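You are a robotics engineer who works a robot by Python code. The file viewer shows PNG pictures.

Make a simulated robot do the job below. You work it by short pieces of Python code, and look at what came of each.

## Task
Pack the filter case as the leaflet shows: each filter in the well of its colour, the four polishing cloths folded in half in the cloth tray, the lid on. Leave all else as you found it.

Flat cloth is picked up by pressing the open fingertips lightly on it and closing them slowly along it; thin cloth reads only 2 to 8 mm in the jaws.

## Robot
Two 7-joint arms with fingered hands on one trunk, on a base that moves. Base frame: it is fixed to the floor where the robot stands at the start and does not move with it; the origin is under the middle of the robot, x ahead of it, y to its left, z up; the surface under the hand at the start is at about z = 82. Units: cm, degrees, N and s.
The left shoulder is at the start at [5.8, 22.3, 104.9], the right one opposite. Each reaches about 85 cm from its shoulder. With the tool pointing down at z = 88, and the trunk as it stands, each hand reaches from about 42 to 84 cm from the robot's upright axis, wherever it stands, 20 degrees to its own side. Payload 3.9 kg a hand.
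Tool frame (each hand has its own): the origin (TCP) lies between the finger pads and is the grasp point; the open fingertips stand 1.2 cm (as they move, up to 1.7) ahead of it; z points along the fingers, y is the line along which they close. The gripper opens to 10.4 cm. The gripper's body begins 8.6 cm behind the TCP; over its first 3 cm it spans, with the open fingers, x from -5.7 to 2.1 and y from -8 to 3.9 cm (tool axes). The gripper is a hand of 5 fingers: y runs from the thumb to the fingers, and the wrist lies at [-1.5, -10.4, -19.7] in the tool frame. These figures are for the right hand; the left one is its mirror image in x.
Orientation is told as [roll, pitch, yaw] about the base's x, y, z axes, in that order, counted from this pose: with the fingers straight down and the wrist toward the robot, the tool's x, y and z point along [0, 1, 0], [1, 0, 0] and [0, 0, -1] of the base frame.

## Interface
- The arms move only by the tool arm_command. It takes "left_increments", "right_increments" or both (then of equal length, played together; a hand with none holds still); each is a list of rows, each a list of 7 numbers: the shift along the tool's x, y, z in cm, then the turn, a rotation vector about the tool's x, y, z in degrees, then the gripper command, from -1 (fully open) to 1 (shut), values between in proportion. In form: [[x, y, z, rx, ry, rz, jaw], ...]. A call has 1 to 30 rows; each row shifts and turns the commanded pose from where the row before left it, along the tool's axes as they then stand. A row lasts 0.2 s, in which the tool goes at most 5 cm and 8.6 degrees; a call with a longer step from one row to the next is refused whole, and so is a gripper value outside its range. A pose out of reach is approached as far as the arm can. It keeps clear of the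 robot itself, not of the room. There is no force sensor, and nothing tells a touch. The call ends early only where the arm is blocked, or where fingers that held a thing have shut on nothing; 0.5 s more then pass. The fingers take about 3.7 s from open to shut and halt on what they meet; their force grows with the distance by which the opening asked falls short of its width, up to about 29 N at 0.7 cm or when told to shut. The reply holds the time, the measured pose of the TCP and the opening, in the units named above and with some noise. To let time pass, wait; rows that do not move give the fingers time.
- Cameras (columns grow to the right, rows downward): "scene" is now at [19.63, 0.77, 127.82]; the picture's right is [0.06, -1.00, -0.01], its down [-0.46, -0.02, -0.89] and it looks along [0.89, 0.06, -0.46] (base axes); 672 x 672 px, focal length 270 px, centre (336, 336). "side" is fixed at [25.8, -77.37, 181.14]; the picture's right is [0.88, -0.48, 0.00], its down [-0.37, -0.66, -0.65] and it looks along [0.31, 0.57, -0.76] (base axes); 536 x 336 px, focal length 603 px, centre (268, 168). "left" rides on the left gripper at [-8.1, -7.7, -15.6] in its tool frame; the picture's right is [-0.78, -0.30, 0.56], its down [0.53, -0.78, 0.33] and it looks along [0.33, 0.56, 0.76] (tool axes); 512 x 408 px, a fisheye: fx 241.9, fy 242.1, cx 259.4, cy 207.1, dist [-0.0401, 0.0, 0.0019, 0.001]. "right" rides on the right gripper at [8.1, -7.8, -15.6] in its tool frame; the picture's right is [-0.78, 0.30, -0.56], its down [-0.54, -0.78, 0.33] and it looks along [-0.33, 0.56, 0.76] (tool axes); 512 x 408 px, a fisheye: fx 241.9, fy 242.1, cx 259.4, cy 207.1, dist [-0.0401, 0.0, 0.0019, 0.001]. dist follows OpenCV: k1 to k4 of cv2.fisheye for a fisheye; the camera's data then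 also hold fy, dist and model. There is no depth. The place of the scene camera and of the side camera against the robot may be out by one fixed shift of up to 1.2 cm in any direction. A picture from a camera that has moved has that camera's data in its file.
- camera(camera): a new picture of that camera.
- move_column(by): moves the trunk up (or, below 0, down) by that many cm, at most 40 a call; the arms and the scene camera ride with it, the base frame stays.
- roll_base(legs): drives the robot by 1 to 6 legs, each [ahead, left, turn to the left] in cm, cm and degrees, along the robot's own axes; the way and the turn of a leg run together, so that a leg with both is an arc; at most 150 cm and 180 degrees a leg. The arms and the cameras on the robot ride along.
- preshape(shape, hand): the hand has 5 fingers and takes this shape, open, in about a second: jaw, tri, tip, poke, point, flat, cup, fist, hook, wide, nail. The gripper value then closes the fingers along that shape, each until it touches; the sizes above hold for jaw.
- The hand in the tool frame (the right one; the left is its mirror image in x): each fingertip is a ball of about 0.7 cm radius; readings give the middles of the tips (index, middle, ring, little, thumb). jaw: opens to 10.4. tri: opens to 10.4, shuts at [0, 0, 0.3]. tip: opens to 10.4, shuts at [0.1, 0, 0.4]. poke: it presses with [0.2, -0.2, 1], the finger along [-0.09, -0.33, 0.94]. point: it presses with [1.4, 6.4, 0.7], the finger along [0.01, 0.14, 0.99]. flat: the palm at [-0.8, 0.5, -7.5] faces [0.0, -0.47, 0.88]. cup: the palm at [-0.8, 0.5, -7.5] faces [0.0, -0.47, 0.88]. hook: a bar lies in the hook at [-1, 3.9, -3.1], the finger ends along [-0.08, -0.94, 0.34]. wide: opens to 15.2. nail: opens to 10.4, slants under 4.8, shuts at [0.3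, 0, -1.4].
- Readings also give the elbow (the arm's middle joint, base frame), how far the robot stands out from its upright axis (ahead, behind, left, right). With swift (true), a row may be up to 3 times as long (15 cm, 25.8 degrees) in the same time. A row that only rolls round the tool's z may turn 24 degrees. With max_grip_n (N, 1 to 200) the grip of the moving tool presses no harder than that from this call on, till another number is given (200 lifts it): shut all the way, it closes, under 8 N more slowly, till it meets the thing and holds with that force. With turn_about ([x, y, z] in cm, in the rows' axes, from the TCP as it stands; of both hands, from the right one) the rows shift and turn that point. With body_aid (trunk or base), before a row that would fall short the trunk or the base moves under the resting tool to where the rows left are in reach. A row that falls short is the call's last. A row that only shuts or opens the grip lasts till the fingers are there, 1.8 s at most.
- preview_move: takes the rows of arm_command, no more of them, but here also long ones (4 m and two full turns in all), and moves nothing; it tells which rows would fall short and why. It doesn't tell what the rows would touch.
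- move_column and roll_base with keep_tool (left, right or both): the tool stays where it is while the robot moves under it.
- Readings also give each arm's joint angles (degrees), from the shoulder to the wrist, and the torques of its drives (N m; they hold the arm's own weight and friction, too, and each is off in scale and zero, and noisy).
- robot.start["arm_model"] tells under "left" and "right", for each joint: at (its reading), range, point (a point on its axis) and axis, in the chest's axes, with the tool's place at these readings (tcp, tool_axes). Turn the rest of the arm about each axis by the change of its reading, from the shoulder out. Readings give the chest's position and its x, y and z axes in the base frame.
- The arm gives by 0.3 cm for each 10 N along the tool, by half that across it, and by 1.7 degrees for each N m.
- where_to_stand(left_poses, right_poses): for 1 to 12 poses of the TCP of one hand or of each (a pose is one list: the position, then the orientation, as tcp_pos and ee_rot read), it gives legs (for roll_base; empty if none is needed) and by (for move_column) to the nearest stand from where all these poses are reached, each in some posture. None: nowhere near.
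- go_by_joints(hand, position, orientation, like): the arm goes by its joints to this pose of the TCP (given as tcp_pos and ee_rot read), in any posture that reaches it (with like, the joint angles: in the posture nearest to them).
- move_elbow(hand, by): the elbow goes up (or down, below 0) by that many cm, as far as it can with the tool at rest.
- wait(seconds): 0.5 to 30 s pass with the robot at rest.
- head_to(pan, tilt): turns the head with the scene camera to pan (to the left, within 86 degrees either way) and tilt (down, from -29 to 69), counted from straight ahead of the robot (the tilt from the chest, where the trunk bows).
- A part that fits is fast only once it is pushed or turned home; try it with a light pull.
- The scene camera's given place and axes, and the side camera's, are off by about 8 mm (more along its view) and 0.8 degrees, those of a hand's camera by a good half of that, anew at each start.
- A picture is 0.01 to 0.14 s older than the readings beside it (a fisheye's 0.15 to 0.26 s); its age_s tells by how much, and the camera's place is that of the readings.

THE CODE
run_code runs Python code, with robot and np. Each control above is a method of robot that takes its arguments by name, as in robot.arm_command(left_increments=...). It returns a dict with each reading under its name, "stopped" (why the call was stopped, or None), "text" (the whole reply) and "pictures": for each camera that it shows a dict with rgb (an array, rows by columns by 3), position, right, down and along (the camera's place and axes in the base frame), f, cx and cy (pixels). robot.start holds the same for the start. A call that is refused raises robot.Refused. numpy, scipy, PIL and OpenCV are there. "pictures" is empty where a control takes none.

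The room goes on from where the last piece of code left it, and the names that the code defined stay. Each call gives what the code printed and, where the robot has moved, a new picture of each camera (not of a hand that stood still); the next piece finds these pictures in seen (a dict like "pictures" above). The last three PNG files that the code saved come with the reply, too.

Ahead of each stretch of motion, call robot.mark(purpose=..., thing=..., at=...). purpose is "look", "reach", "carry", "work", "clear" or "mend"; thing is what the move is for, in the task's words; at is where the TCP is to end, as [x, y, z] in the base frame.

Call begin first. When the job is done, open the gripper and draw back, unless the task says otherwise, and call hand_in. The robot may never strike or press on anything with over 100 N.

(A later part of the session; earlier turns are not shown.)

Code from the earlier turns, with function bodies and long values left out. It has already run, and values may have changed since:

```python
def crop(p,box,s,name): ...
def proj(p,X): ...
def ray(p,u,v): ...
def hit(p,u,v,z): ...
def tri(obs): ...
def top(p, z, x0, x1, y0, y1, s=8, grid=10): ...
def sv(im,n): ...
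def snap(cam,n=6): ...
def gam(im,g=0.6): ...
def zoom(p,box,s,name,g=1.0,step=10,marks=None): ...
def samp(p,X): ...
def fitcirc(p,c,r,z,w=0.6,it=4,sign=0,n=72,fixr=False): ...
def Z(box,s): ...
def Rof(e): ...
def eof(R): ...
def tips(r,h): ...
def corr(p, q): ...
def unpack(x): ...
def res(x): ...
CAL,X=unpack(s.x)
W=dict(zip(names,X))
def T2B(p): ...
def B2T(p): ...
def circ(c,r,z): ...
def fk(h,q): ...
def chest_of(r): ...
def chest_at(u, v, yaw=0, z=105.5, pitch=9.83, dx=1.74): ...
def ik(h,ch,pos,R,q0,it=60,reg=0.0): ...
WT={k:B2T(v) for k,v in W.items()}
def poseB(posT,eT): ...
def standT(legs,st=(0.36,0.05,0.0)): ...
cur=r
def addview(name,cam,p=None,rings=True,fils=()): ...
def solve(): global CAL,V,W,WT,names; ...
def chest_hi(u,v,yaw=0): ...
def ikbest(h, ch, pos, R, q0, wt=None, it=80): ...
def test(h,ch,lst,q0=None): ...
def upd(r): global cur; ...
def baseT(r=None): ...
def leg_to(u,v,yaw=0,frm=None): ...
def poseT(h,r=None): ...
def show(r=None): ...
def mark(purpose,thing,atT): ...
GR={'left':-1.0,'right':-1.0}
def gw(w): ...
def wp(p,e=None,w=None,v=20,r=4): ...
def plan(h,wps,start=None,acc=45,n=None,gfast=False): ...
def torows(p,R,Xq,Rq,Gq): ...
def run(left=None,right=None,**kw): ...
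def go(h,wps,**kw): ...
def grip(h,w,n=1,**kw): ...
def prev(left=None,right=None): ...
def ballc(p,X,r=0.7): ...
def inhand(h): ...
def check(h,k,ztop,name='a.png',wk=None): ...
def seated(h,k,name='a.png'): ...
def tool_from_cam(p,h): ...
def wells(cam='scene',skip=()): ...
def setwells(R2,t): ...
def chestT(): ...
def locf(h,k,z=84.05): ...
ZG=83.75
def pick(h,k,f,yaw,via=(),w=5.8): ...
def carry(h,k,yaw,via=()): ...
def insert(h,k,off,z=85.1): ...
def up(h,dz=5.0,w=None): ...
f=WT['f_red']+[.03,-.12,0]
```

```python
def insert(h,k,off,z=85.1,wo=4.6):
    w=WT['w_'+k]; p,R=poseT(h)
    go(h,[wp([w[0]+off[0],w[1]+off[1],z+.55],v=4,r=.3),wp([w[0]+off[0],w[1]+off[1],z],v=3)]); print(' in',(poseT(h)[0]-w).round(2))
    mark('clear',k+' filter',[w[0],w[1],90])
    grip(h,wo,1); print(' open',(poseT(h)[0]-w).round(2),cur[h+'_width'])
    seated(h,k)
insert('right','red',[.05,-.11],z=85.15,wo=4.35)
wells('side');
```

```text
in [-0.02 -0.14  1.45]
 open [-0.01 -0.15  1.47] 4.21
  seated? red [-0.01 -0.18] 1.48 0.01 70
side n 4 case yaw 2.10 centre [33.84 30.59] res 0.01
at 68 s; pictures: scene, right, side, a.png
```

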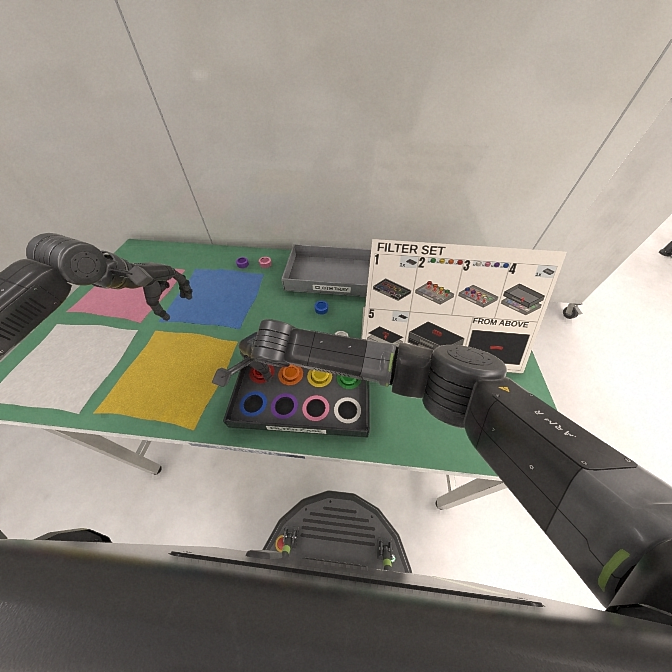

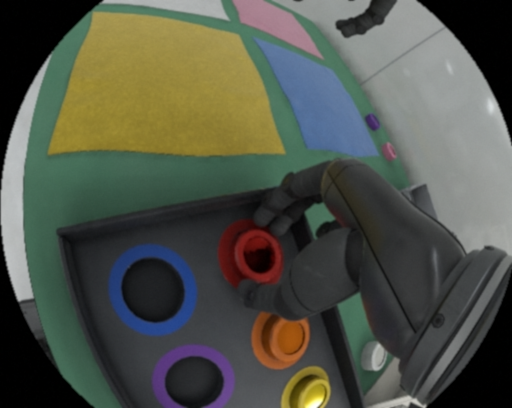

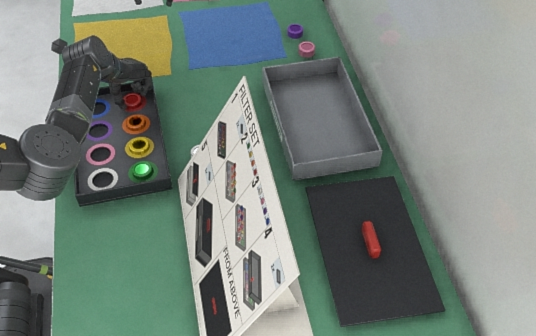

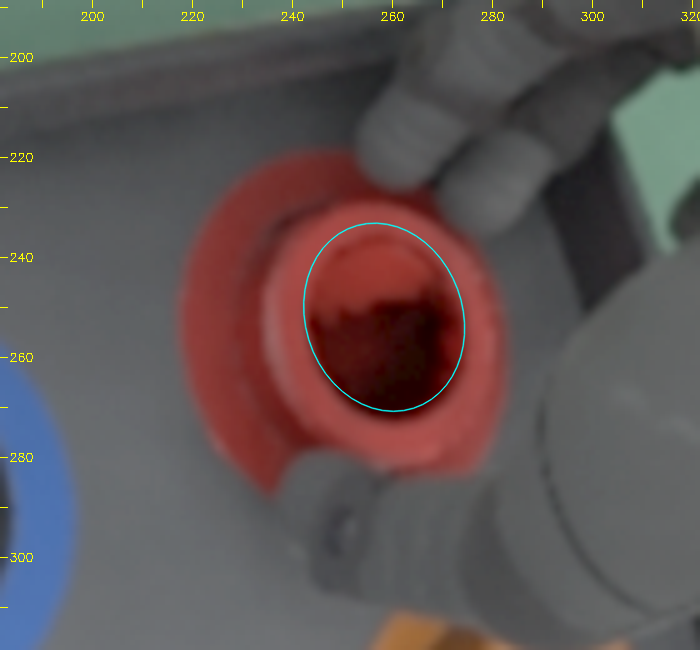

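```python
f=WT['f_white'].copy()
mark('reach','white filter',[f[0],f[1],ZG])
rr_=plan('right',up('right',6)+[wp([31,-5,99],[0,0,20],w=5.8)])
ll_=[[0,0,0,0,0,0,GR['left']]]*7+plan('left',[wp([f[0],f[1]+1,92],[0,0,-10],r=5),wp([f[0],f[1],ZG+3.2],r=1.5),wp([f[0],f[1],ZG],v=7)])
print(len(rr_),len(ll_))
run(left=ll_,right=rr_)
def close(h,k):
    grip(h,0,1,max_grip_n=10); p,R=poseT(h)
    print(' gripped',k,p.round(2),cur[h+'_width'],np.array(cur[h+'_fingertips'])[[0,1,4]].tolist(),inhand(h).round(2))
    return 3.2<cur[h+'_width']<4.2
if not cur['stopped'] and close('left','white'): carry('left','white',-32)
```

```text
16 22
 gripped white [50.82 22.97 83.72] 3.39 [[-0.9, 2.38, 0.4], [0.91, 2.33, 0.41], [0.11, -2.68, 0.28]] [-0.06 -0.08]
t 79.0 base [-3.24 18.71 -0.1 ] chest z 124.83
  left [29.89 19.53 86.29] [ -0.2  -0.1 -32.2] w 3.39 tri q [27.9, 27.3, -63.8, 122.6, 14.6, -78.2, 40.6] elb [12. 54. 99.]
  right [30.98 -5.09 98.75] [-0.1 -0.4 20. ] w 5.64 tri q [61.1, 78.8, -74.9, 140.1, 48.1, -58.9, 50.0] elb [  5. -35. 121.]
  ring red [-0.07 -0.42] 3.1 0.038 57
  ring orange [-0.11 -0.35] 3.08 0.025 47
  ring blue [-0.05 -0.34] 3.09 0.032 36
  ring purple [-0.01 -0.3 ] 3.06 0.026 72
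  ring pink [-0.04 -0.23] 3.05 0.014 50
  ring white [-0.04 -0.12] 3.06 0.024 60
  filter-tcp [-0.12 -0.13] 1.4 0.025 67 outer [-0.03 -0.1 ] 2.08 0.021 tips [-0.06 -0.08] tcp-well [-0.14  0.03  2.58]
at 79 s; pictures: scene, right, left, side, a.png
```

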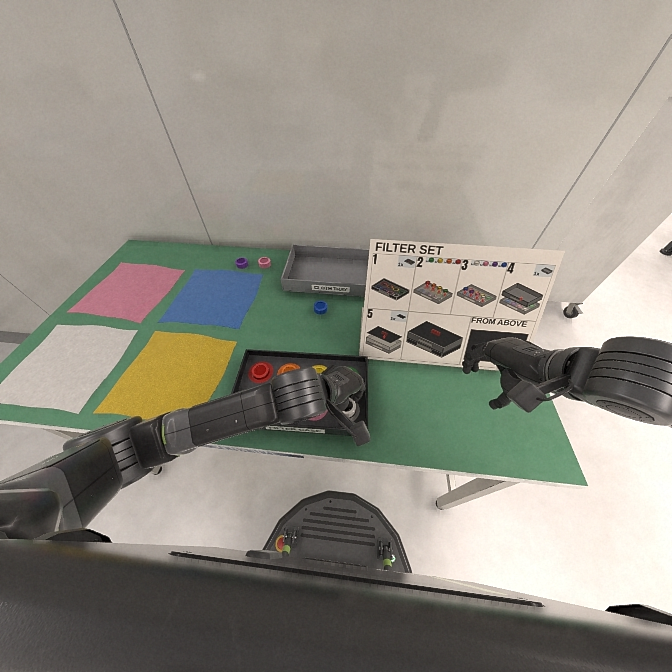

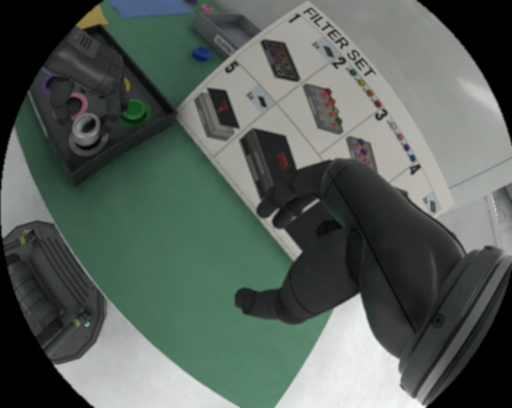

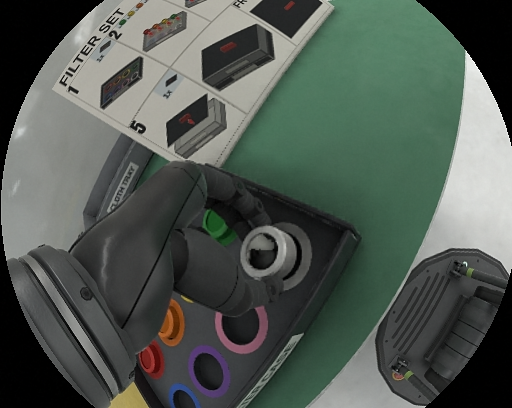

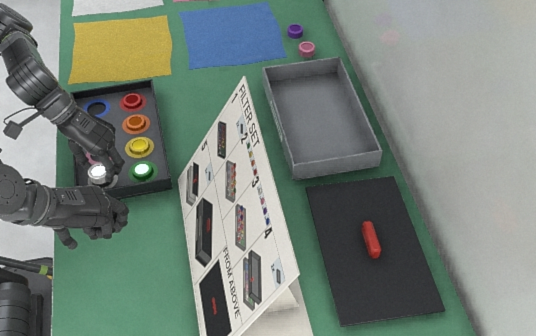

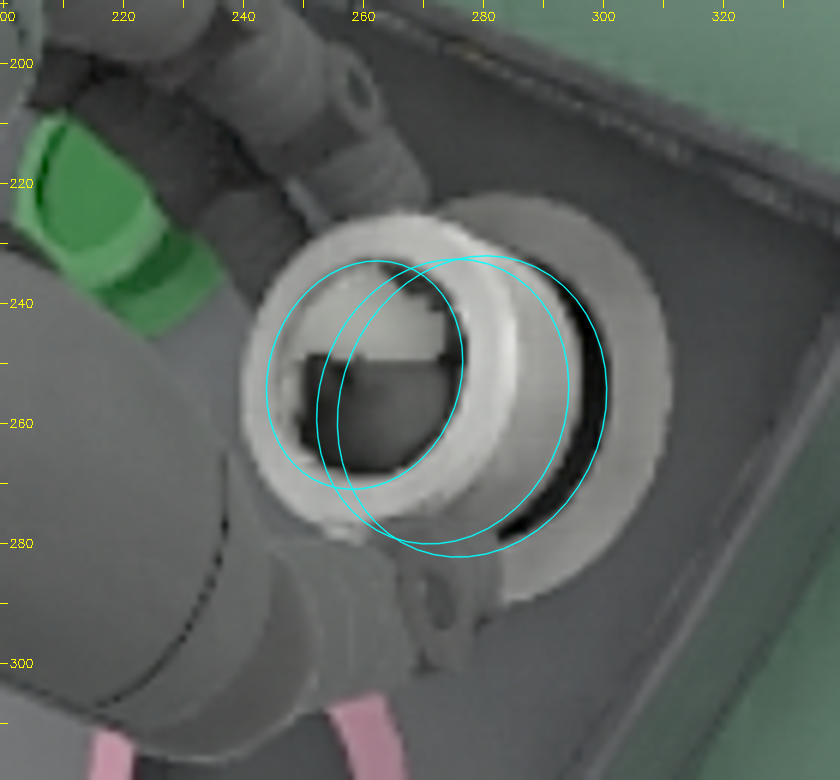

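```python
insert('left','white',[0.0,-.02],z=85.1,wo=4.45)
wells('side');
ch=chestT(); qL=np.array(cur['left_joint angles'])
test('left',ch,[('fb',WT['f_blue'],[0,0,-12]),('wb',WT['w_blue'],[0,0,-30]),('wb',WT['w_blue']+[0,0,6],[0,0,-30])])
```

```text
in [ 0.1  -0.06  1.37]
 open [ 0.1  -0.06  1.31] 4.36
  seated? white [ 0.08 -0.18] 1.46 0.025 63
side n 3 case yaw 2.08 centre [33.83 30.59] res 0.01
l fb [62. 30. 84.] [0, 0, -12] err 0.00 [ 67.  16. -84.  48.  54. -41.  32.] mg 39.0 elb [ 27.  48. 112.] wr [ 52.  34. 104.]
l wb [29. 41. 84.] [0, 0, -30] err 0.00 [ 45.  71. -87. 125.  23. -38.  50.] mg 19.0 elb [  6.  71. 116.] wr [ 21.  48. 103.]
l wb [29. 41. 90.] [0, 0, -30] err 0.00 [ 51.  76. -84. 133.  35. -44.  45.] mg 11.0 elb [  5.  72. 119.] wr [ 21.  48. 109.]
at 82 s; pictures: scene, left, side, a.png
```

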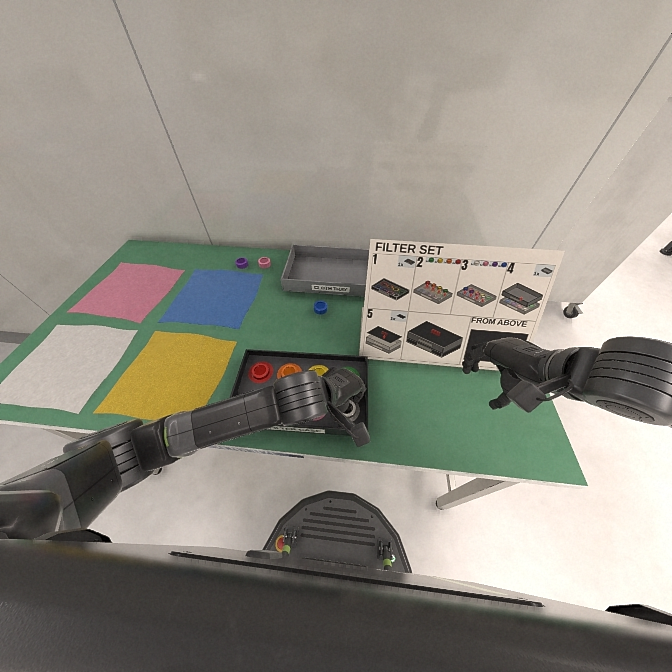

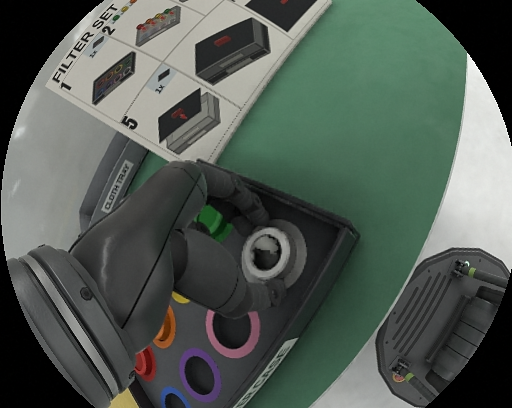

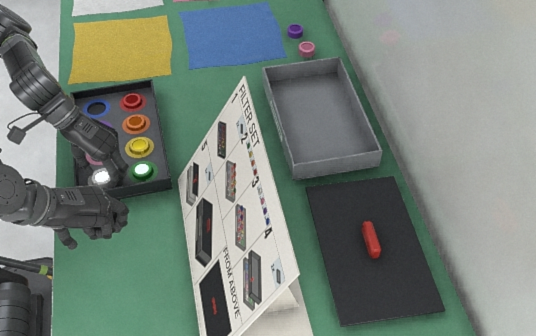

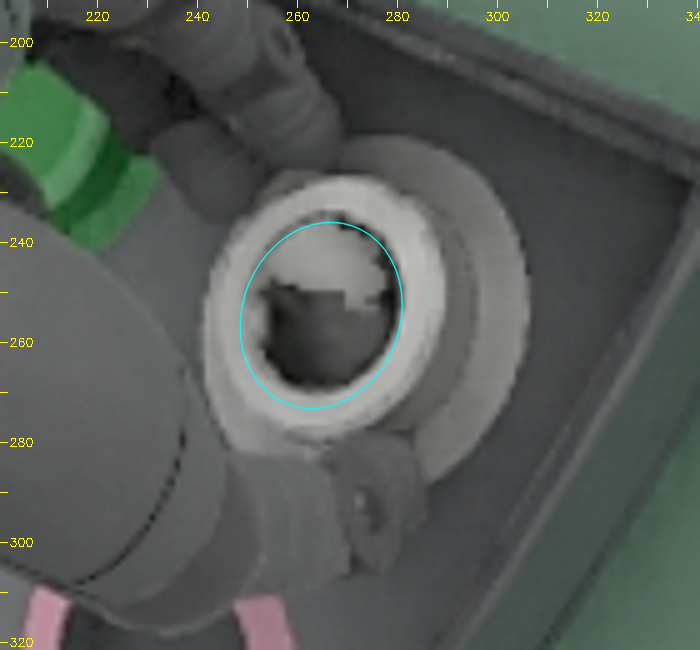

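```python
f=WT['f_blue'].copy()
if pick('left','blue',f,-42,via=up('left')+[wp([f[0]-1,f[1],91],[0,0,-42],w=5.5,r=2)],w=5.5):
    carry('left','blue',-32,via=[wp([f[0]-4,f[1]+1.5,90],r=3)])
```

```text
gripped blue [62.3  30.02 83.78] 3.49 [[-0.85, 2.43, 0.49], [0.93, 2.43, 0.33], [0.09, -2.56, 0.37]] [0.04 0.01]
t 92.4 base [-3.24 18.71 -0.1 ] chest z 124.97
  left [29.33 41.41 86.11] [  0.1   0.1 -32. ] w 3.5 tri q [11.4, 67.3, -44.0, 128.2, 36.3, -47.3, 27.5] elb [  2.  71. 112.]
  right [30.93 -4.98 98.78] [-0.1 -0.4 20. ] w 5.64 tri q [60.9, 78.8, -75.0, 140.0, 47.8, -58.7, 50.1] elb [  5. -35. 121.]
  ring orange [-0.01 -0.05] 3.06 0.03 68
  ring yellow [-0.    0.02] 3.07 0.03 72
  ring blue [ 0.08 -0.11] 3.08 0.026 65
  ring purple [ 0.08 -0.06] 3.07 0.015 72
  ring pink [0.09 0.  ] 3.06 0.016 72
  ring white [0.08 0.08] 3.07 0.017 72
  filter-tcp [-0.03 -0.07] 1.46 0.02 70 outer [-0.02 -0.05] 2.09 0.029 tips [-0.   -0.01] tcp-well [0.05 0.01 2.4 ]
at 92 s; pictures: scene, left, side, a.png
```

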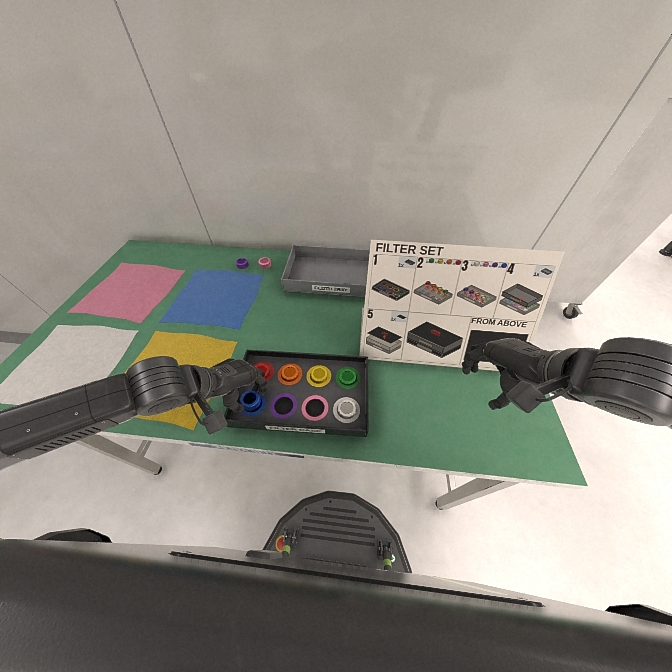

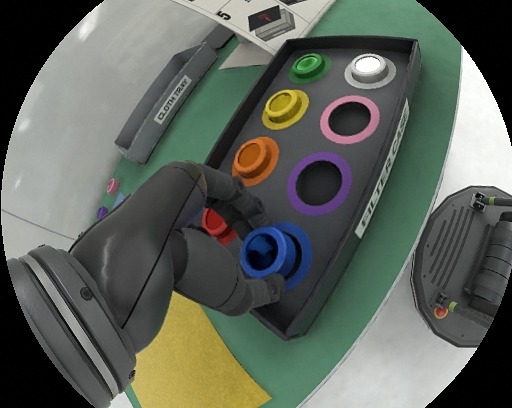

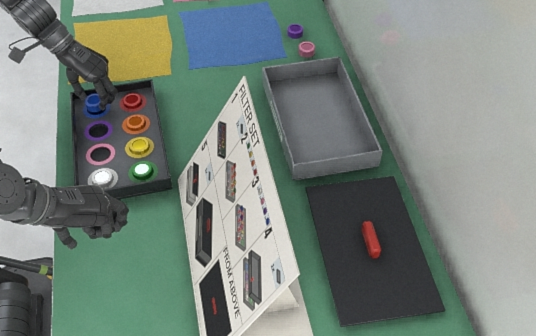

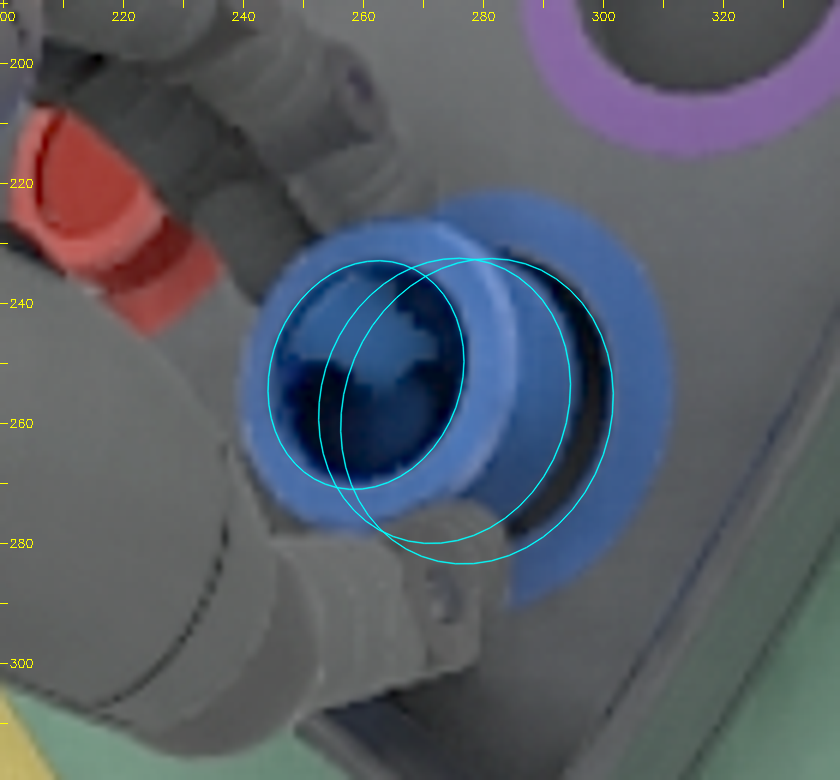

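```python
insert('left','blue',[0.1,-.05],z=85.12,wo=4.4)
wells('side');
qs=[40,30,-55,90,25,-60,40]
for st in [(14,57,0),(16,57,0),(18,57,0),(12,45,-15)]:
    ch=chest_hi(*st); print(st)
    test('left',ch,[('purple',WT['f_purple'],[0,0,-10]),('pink',WT['f_pink'],[0,0,-10])],q0=qs)
    test('right',ch,[('pink',WT['f_pink'],[0,0,10])],q0=qs)
for nm,kw in [('both',dict(left_poses=[poseB(WT['f_purple'],[0,0,-10])],right_poses=[poseB(WT['f_pink'],[0,0,10])])),('left',dict(left_poses=[poseB(WT['f_purple'],[0,0,-10]),poseB(WT['f_pink'],[0,0,-10])])),
   ('left+wells',dict(left_poses=[poseB(WT['f_purple'],[0,0,-10]),poseB(WT['f_pink'],[0,0,-10]),poseB(WT['w_pink'],[0,0,-35]),poseB(WT['w_purple'],[0,0,-35])])),
   ('right+wells',dict(right_poses=[poseB(WT['f_purple'],[0,0,10]),poseB(WT['f_pink'],[0,0,10]),poseB(WT['w_pink'],[0,0,-35]),poseB(WT['w_purple'],[0,0,-35])]))]:
    r=robot.where_to_stand(**kw); print(nm,r['text'].replace('\n',' '),standT(r['legs'],cur['robot x, y, heading']) if r.get('legs') is not None else None)
```

```text
in [ 0.08 -0.1   1.41]
 open [ 0.09 -0.09  1.46] 4.36
  seated? blue [ 0.16 -0.12] 1.47 0.016 69
side n 6 case yaw 2.07 centre [33.84 30.59] res 0.03
(14, 57, 0)
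l purple [81. 61. 84.] [0, 0, -10] err 0.01 [ 69.  -0. -87.  29.  58. -39.  32.] mg 23.0 elb [ 45.  77. 113.] wr [ 71.  64. 104.]
l pink [82. 53. 84.] [0, 0, -10] err 1.99 [ 69. -17. -85.   7.  59. -34.  26.] mg 5.0 elb [ 44.  68. 114.] wr [ 70.  57. 104.]
r pink [82. 53. 84.] [0, 0, 10] err 0.07 [ 70.  -8. -85.  12.  66. -36.  18.] mg 10.0 elb [ 45.  41. 114.] wr [ 72.  50. 104.]
(16, 57, 0)
l purple [81. 61. 84.] [0, 0, -10] err 0.00 [ 68.   6. -88.  42.  50. -43.  41.] mg 29.0 elb [ 47.  81. 113.] wr [ 71.  64. 104.]
l pink [82. 53. 84.] [0, 0, -10] err 0.49 [ 69. -17. -84.   8.  58. -36.  27.] mg 6.0 elb [ 45.  68. 114.] wr [ 72.  57. 104.]
r pink [82. 53. 84.] [0, 0, 10] err 0.00 [ 69.   2. -88.  35.  54. -41.  36.] mg 25.0 elb [ 47.  35. 113.] wr [ 72.  50. 104.]
(18, 57, 0)
l purple [81. 61. 84.] [0, 0, -10] err 0.00 [ 67.  10. -87.  52.  45. -46.  48.] mg 33.0 elb [ 49.  83. 112.] wr [ 71.  64. 104.]
l pink [82. 53. 84.] [0, 0, -10] err 0.01 [ 69.  -8. -90.  29.  51. -43.  43.] mg 15.0 elb [ 49.  73. 113.] wr [ 72.  56. 104.]
r pink [82. 53. 84.] [0, 0, 10] err 0.00 [ 68.   7. -88.  46.  48. -44.  44.] mg 30.0 elb [ 49.  32. 112.] wr [ 72.  50. 104.]
(12, 45, -15)
l purple [81. 61. 84.] [0, 0, -10] err 0.00 [ 49.  34. -48.  59.  39. -51.  24.] mg 57.0 elb [ 44.  77. 107.] wr [ 71.  64. 104.]
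l pink [82. 53. 84.] [0, 0, -10] err 0.00 [ 55.  25. -54.  51.  36. -50.  31.] mg 48.0 elb [ 46.  71. 108.] wr [ 72.  56. 104.]
r pink [82. 53. 84.] [0, 0, 10] err 9.70 [ 67. -23. -90.  22.  48. -31.  39.] mg 0.0 elb [ 37.  30. 113.] wr [ 62.  44. 104.]
both legs: [[15.0, 37.5, 0.0]] by: -20.0 (array([11.8, 56.2]), np.float64(-0.1))
left legs: [[22.5, 15.0, 0.0], [0.0, 0.0, -15.0]] by: 0.0 (array([19.3, 33.7]), np.float64(-15.1))
left+wells legs: [[15.0, 15.0, 0.0], [0.0, 0.0, -30.0]] by: 0.0 (array([11.8, 33.7]), np.float64(-30.1))
right+wells legs: [[22.5, 52.5, 0.0], [0.0, 0.0, 15.0]] by: 0.0 (array([19.4, 71.2]), np.float64(14.9))
at 95 s; pictures: scene, left, side, a.png
```

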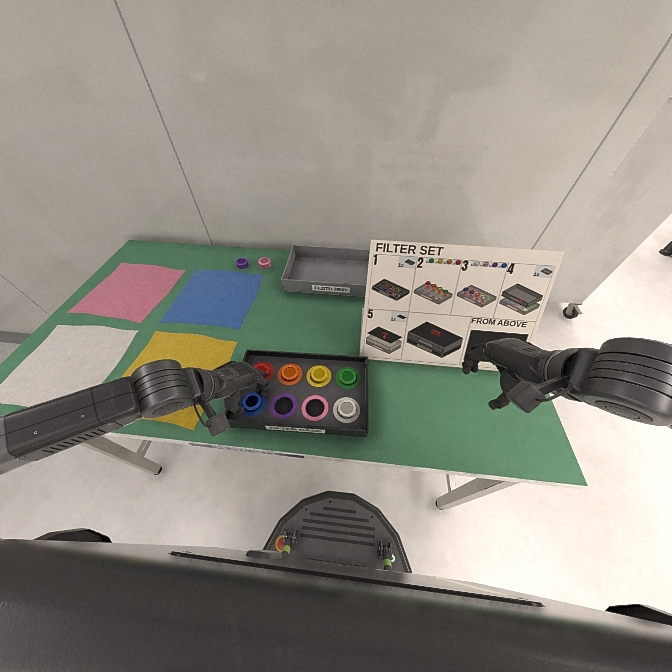

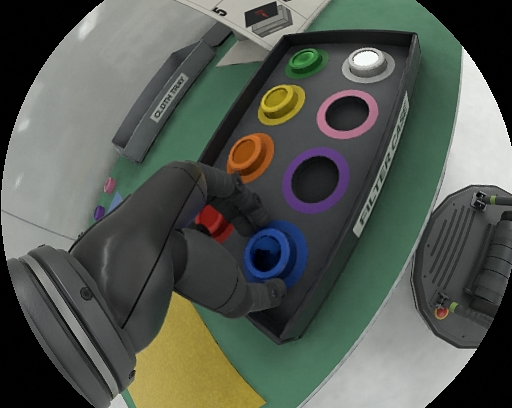

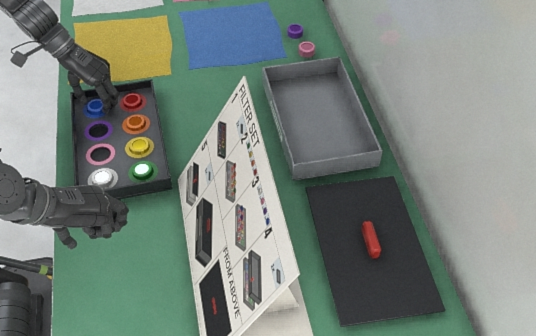

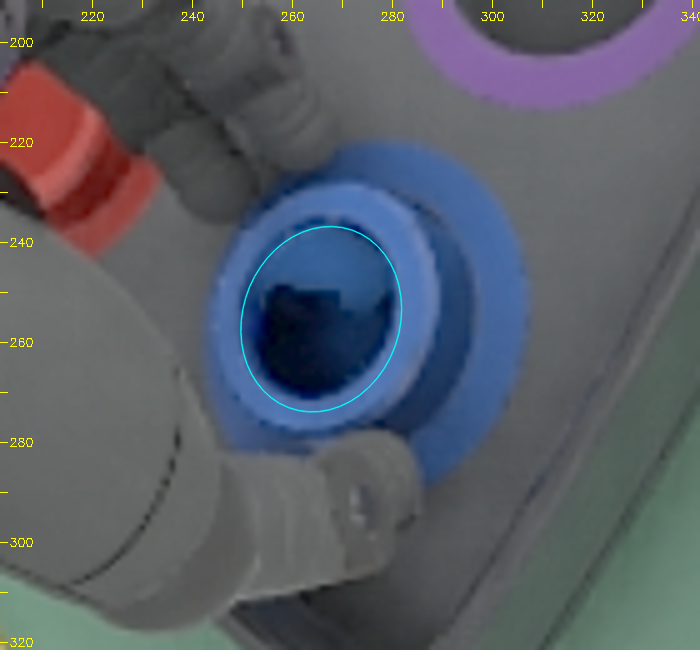

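```python
mark('reach','purple filter',[WT['f_purple'][0],WT['f_purple'][1],ZG])
ll_=plan('left',up('left',6)+[wp([38,38,98],[0,0,-10],w=5.8)])
rr_=plan('right',[wp([33,3,100],[0,0,15],v=8)],n=len(ll_))
run(left=ll_,right=rr_)
leg=leg_to(16,57); print(leg)
upd(robot.roll_base(legs=[leg])); show()
pC=corr(snap('scene'),CAL['scene'])
for k in ['purple','pink']:
    X=W['f_'+k]; c,rr,e,n=fitcirc(pC,X,1.48,84.05,w=.35); print(k,B2T([*c,0]).round(2),WT['f_'+k].round(2),round(rr,2),round(e,3))
locf('left','purple'); locf('left','pink'); locf('right','pink');
```

```text
[19.2, 38.31, 0.1]
t 100.1 base [15.99 57.41  0.2 ] chest z 124.87
  left [57.21 76.47 98.04] [ -0.1   0.  -10.1] w 5.63 tri q [35.4, 49.0, -40.0, 128.3, 38.0, -85.8, 44.9] elb [ 31. 104. 107.]
  right [52.22 41.36 99.98] [ 0.4  0.2 15.2] w 5.64 tri q [65.7, 58.2, -75.3, 138.2, 44.1, -78.2, 64.8] elb [ 34.   8. 118.]
purple [81.28 61.18  0.  ] [81.19 61.02 84.04] 1.49 0.055
pink [82.36 53.19  0.  ] [82.36 53.09 84.04] 1.48 0.051
  purple d [ 0.07 -0.26] 1.46 0.042 72 outer [-0.27 -0.24] 1.88 0.054
  pink d [-0.1 -0.3] 1.5 0.036 72 outer [-0.09 -0.37] 2.11 0.065
  pink d [-0.16 -0.02] 1.79 0.105 72 outer [-0.05 -0.38] 2.17 0.048
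at 100 s; pictures: scene, right, left, side
```

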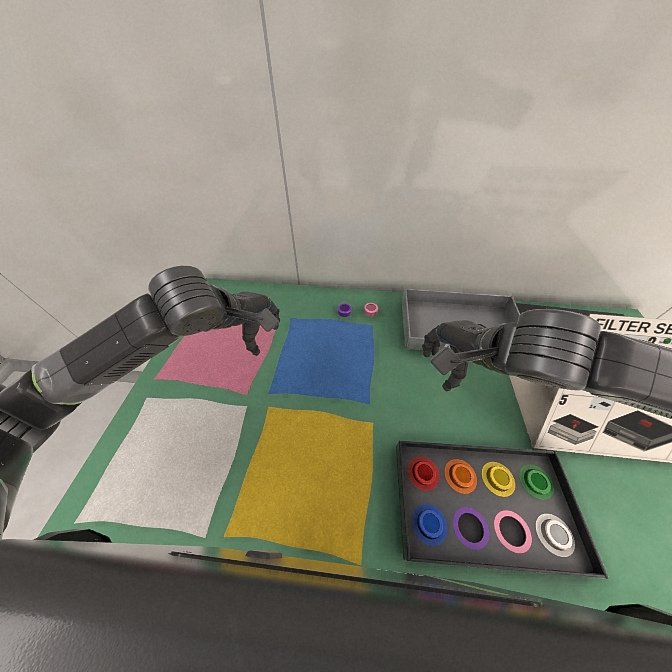

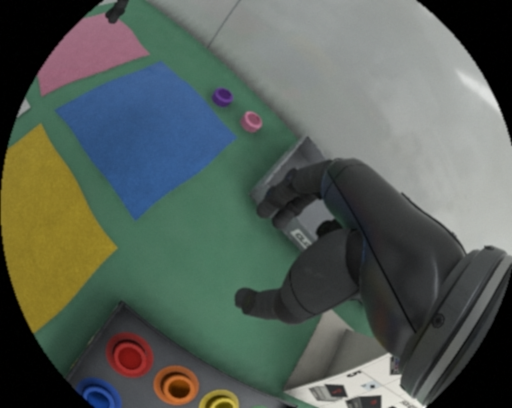

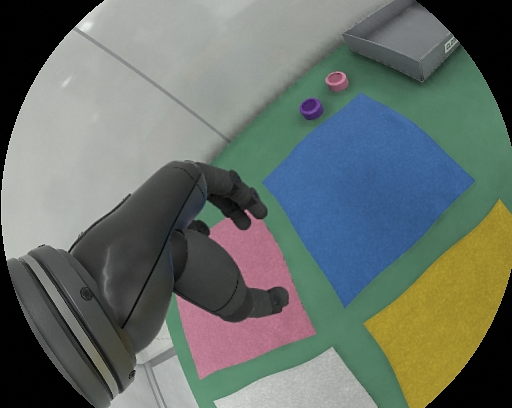

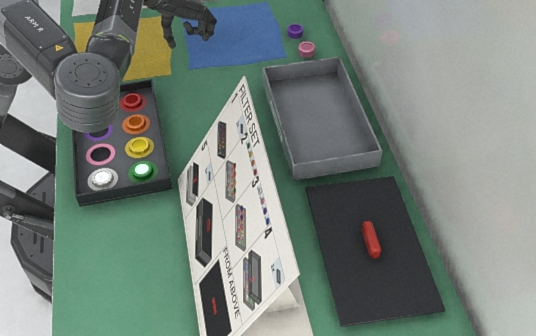

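```python
pCloth=pC
f=np.array([81.22,60.95,84.05])
rows=plan('left',[wp([f[0]-1,f[1]+1,91],[0,0,-12],r=4),wp([f[0],f[1],ZG+3.2],r=1.5),wp([f[0],f[1],ZG],v=7)]); prev(left=rows)
mark('reach','purple filter',[f[0],f[1],ZG])
run(left=rows); show()
p,c=locf('left','purple'); print(c)
p,c2=locf('left','pink'); print(c2)
if np.hypot(*(c-poseT('left')[0])[:2])<0.45: close('left','purple')
```

```text
every row is in reach
left fingertips at the last pose, as now bent (base frame): [[98.3, 31.8, 83.3], [99.2, 33.4, 83.3], [96.2, 36.9, 89.3], [96.7, 37.9, 89.9], [92.4, 36.1, 83.4]]
t 103.9 base [16.   57.45  0.2 ] chest z 124.88
  left [81.19 61.11 83.69] [ -0.1   0.  -11.8] w 5.64 tri q [55.7, 1.8, -51.6, 43.0, 26.8, -51.0, 24.6] elb [ 45.  79. 107.]
  right [52.38 41.47 99.95] [ 0.4  0.3 15.2] w 5.64 tri q [65.8, 58.1, -75.3, 138.3, 44.0, -78.3, 64.9] elb [ 34.   8. 118.]
  purple d [0.05 0.2 ] 1.46 0.017 71 outer [0.03 0.23] 2.09 0.017
[81.23839247 61.22228299 84.05      ]
  pink d [-0.07  0.18] 1.49 0.014 62 outer [-0.07  0.15] 2.07 0.019
[82.29313597 53.26785212 84.05      ]
 gripped purple [81.19 61.09 83.67] 3.6 [[-0.86, 2.43, 0.37], [0.85, 2.4, 0.48], [-0.02, -2.58, 0.34]] [-0.05 -0.02]
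at 106 s; pictures: scene, left, side
```

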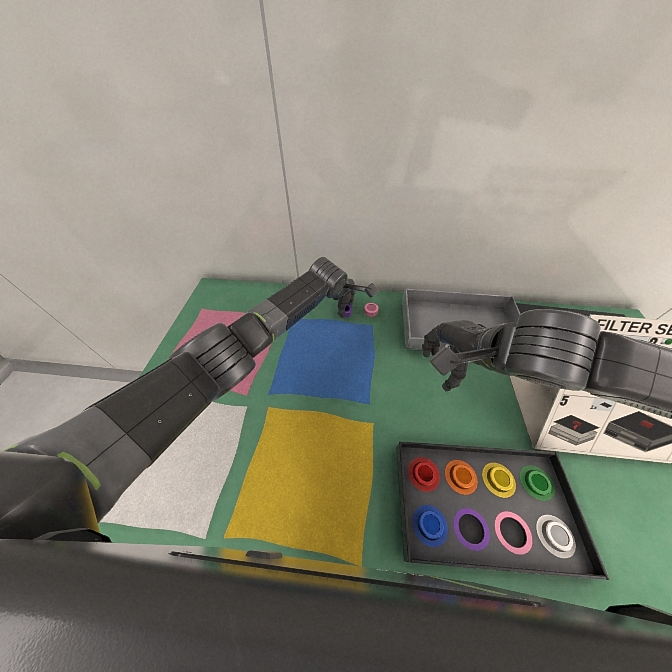

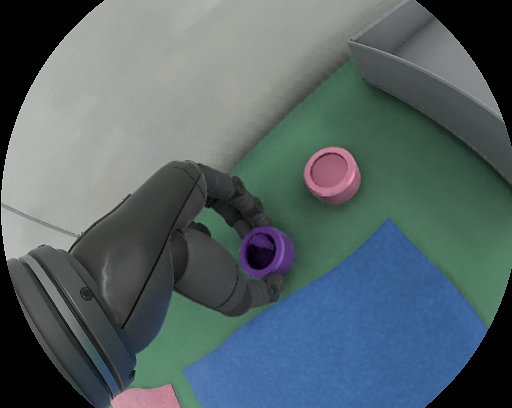

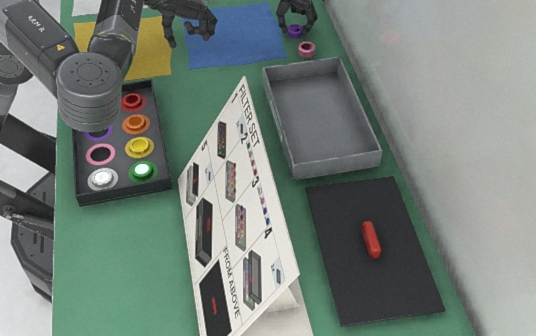

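```python
f=np.array([82.32,53.08,84.05]); p,R=poseT('left')
ll_=plan('left',[wp(p+[0,0,6],w=0,v=14,r=3),wp([56,76,96],[0,0,-25])])
rr_=[[0,0,0,0,0,0,GR['right']]]*5+plan('right',[wp([f[0]-2,f[1]-.5,93],[0,0,12],r=4),wp([f[0],f[1],ZG+3.2],r=1.5),wp([f[0],f[1],ZG],v=7)])
n=max(len(ll_),len(rr_)); prev(right=rr_)
mark('reach','pink filter',[f[0],f[1],ZG])
run(left=ll_,right=rr_); show()
p,c=locf('right','pink'); print(c)
if np.hypot(*(c-poseT('right')[0])[:2])<0.45: close('right','pink')
```

```text
every row is in reach
right fingertips at the last pose, as now bent (base frame): [[97.9, 27.0, 83.4], [97.8, 25.3, 83.4], [93.3, 24.0, 89.4], [93.1, 22.9, 90.0], [90.6, 26.8, 83.5]]
t 110.5 base [16.   57.45  0.2 ] chest z 124.89
  left [56.01 76.14 95.97] [ -0.1   0.1 -25.1] w 3.52 tri q [32.8, 53.5, -41.1, 127.5, 45.1, -74.0, 31.2] elb [ 29. 105. 108.]
  right [82.24 53.16 83.8 ] [-0.1  0.  12.1] w 5.64 tri q [65.0, 4.2, -77.0, 38.2, 46.6, -43.4, 31.9] elb [ 47.  35. 111.]
  pink d [ 0.04 -0.18] 1.47 0.011 65 outer [-0.01 -0.22] 2.12 0.017
[82.4034801  52.91403149 84.05      ]
 gripped pink [82.23 53.16 83.77] 3.48 [[0.86, 2.15, 0.43], [-0.81, 2.44, 0.43], [-0.04, -2.82, 0.36]] [-0.33 -0.17]
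at 112 s; pictures: scene, right, left, side
```

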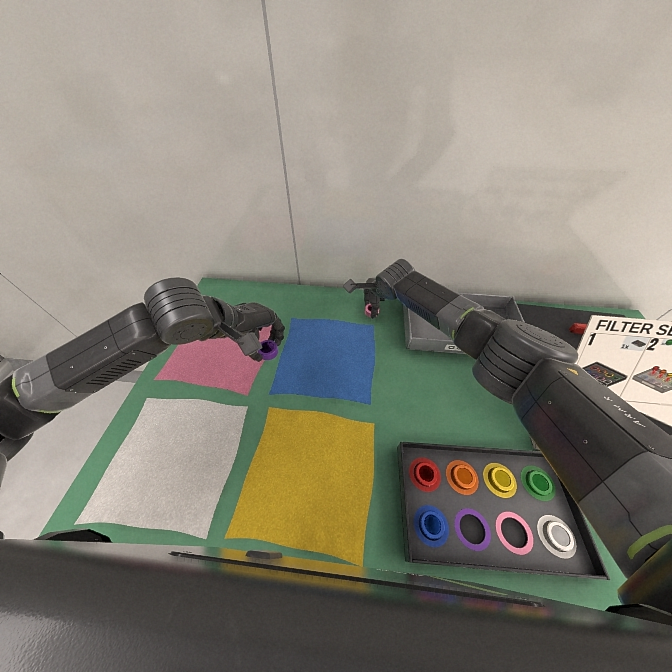

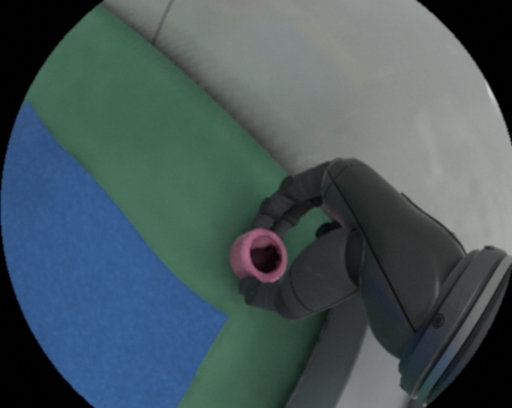

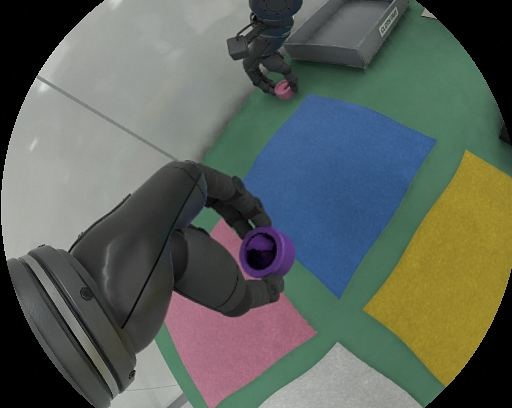

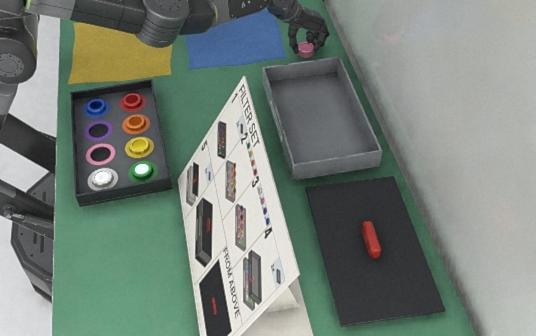

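```python
p,R=poseT('right'); w=WT['w_pink']
mark('carry','pink filter',[w[0],w[1],85.1])
go('right',[wp(p+[0,0,7],w=0,v=14,r=3),wp([54,42.5,92],[0,0,32])])
leg=leg_to(-8,42); print(leg)
upd(robot.roll_base(legs=[leg])); show()
go('right',[wp([w[0],w[1]-.1,89.5],[0,0,34],r=1.5,v=12),wp([w[0],w[1]-.1,86.2],v=10)]); show()
check('right','pink',poseT('right')[0][2]+0.28);
```

```text
[-24.02, -15.41, -0.2]
t 118.0 base [-8.   41.66 -0.2 ] chest z 124.82
  left [32.3  60.4  95.91] [ -0.2   0.1 -25.3] w 3.61 tri q [33.0, 53.3, -41.2, 127.4, 45.2, -74.1, 31.1] elb [  6.  90. 108.]
  right [30.22 26.98 92.  ] [-0.1  0.2 31.5] w 3.32 tri q [58.3, 57.7, -81.0, 127.1, 39.9, -57.6, 45.8] elb [  9.  -7. 115.]
t 119.8 base [-8.24 41.89 -0.2 ] chest z 124.82
  left [32.07 60.26 96.01] [ -0.1   0.1 -25.3] w 3.61 tri q [33.0, 53.3, -41.2, 127.4, 45.2, -74.1, 31.1] elb [  6.  90. 108.]
  right [29.61 26.62 86.33] [-0.1  0.1 33.8] w 3.32 tri q [51.6, 56.5, -83.3, 121.5, 33.1, -50.1, 44.0] elb [  8.  -7. 113.]
  ring red [ 0.18 -0.11] 3.11 0.027 72
  ring orange [ 0.22 -0.12] 3.14 0.025 72
  ring blue [ 0.17 -0.08] 3.12 0.018 72
  ring purple [ 0.18 -0.12] 3.12 0.013 72
  ring pink [ 0.15 -0.16] 3.11 0.019 58
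  filter-tcp [ 0.03 -0.18] 1.47 0.008 63 outer [ 0.01 -0.24] 2.1 0.029 tips [-0.13 -0.2 ] tcp-well [-0.17 -0.18  2.63]
at 120 s; pictures: scene, right, left, side, a.png
```

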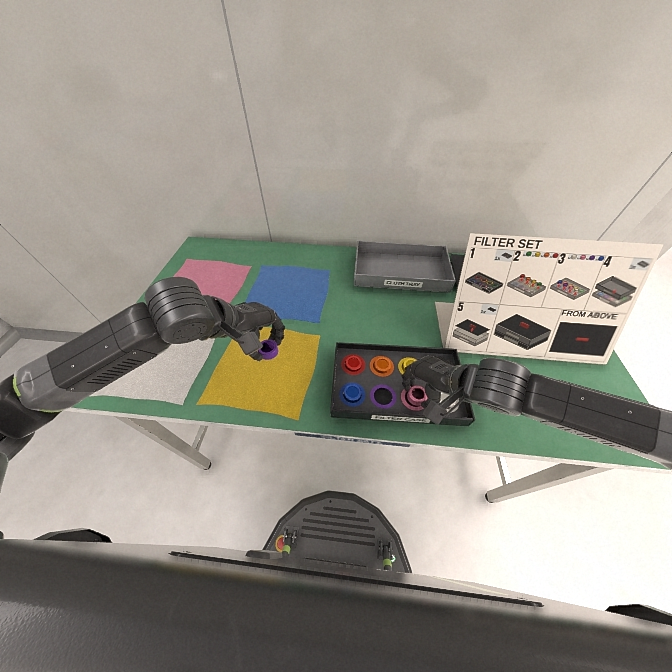

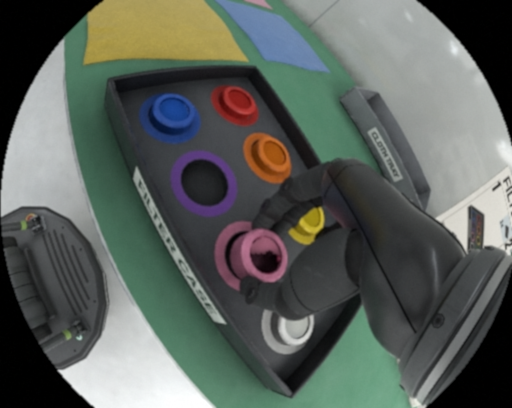

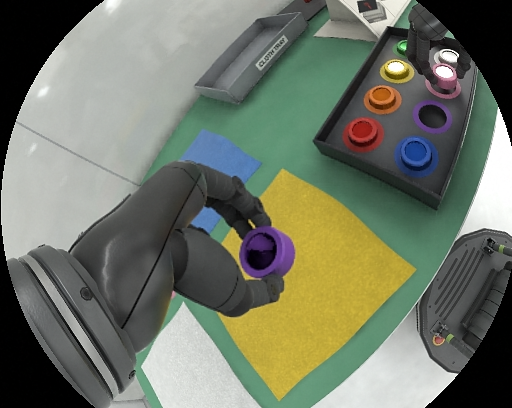

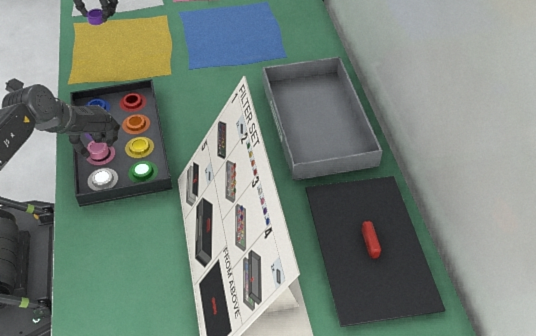

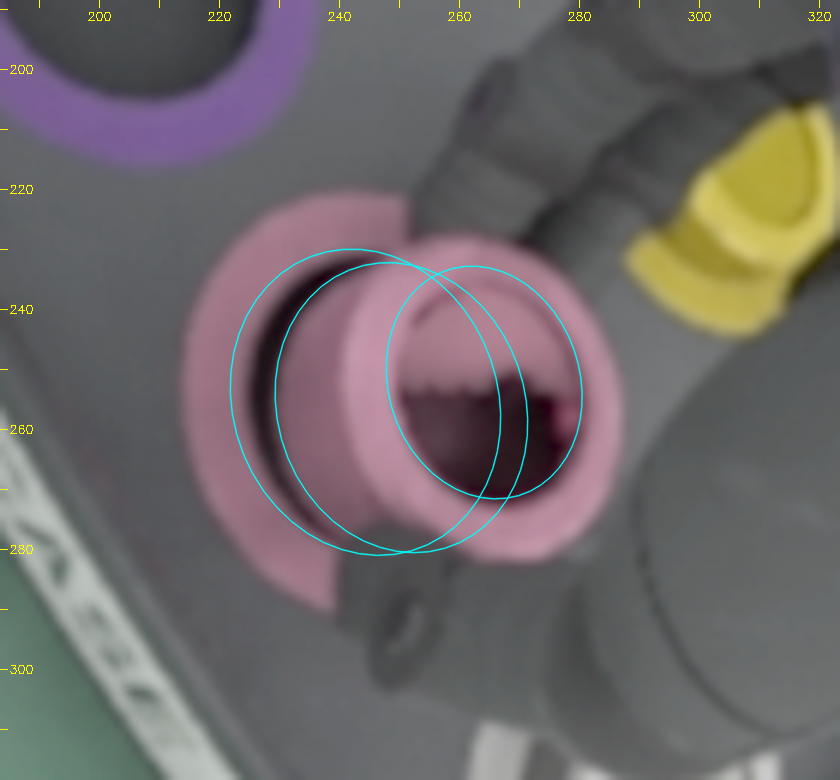

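```python
insert('right','pink',[0.15,0.03],z=85.12,wo=4.5)
wells('side');
```

```text
in [0.18 0.09 1.37]
 open [0.2  0.09 1.41] 4.35
  seated? pink [ 0.24 -0.05] 1.47 0.01 66
side n 5 case yaw 2.03 centre [33.85 30.58] res 0.02
at 122 s; pictures: scene, right, side, a.png
```

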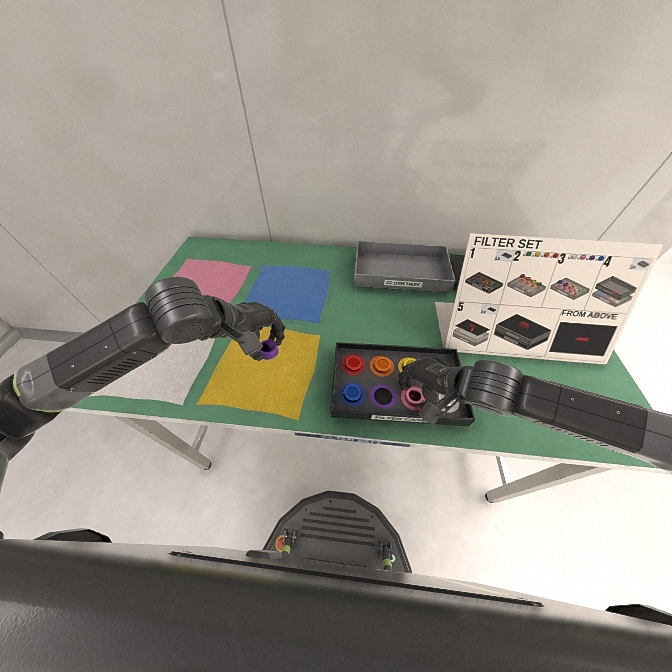

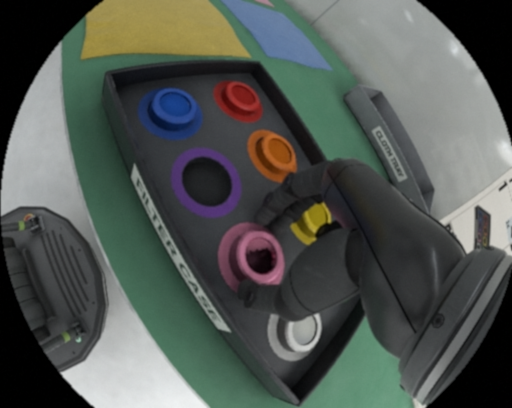

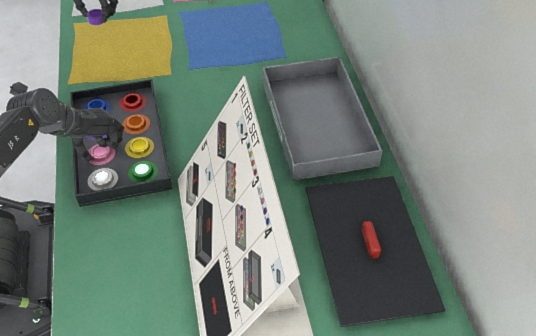

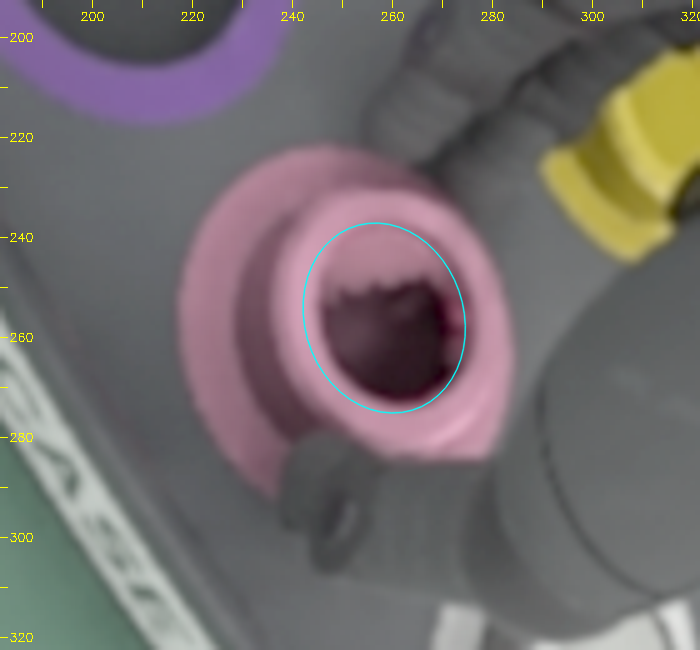

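```python
w=WT['w_purple']
mark('carry','purple filter',[w[0],w[1],85.1])
rr_=plan('right',up('right',6)+[wp([30,12,99],[0,0,10],w=5.8)])
ll_=[[0,0,0,0,0,0,1.0]]*5+plan('left',[wp([w[0]+.05,w[1],90.5],[0,0,-32],w=0,r=3,v=16),wp([w[0]+.05,w[1],86.15],v=10)])
run(left=ll_,right=rr_); show()
check('left','purple',poseT('left')[0][2]+0.38);
```

```text
t 127.0 base [-8.24 41.89 -0.2 ] chest z 124.85
  left [29.72 34.26 86.16] [  0.1   0.  -32. ] w 3.35 tri q [35.3, 12.3, -66.6, 105.9, 14.1, -78.4, 40.8] elb [12. 69. 99.]
  right [29.98 11.89 98.92] [ 0.3 -0.4 10.1] w 5.79 tri q [60.9, 82.1, -72.6, 131.5, 52.1, -56.3, 48.8] elb [ -1. -13. 122.]
  ring green [ 0.06 -0.01] 3.08 0.035 72
  ring blue [ 0.08 -0.11] 3.05 0.029 62
  ring purple [ 0.11 -0.09] 3.08 0.03 66
  ring pink [ 0.12 -0.05] 3.08 0.015 72
  ring white [ 0.14 -0.01] 3.09 0.015 72
  filter-tcp [ 0.   -0.05] 1.46 0.02 72 outer [ 0.01 -0.04] 2.07 0.035 tips [-0.24 -0.02] tcp-well [0.19 0.16 2.45]
at 127 s; pictures: scene, right, left, side, a.png
```

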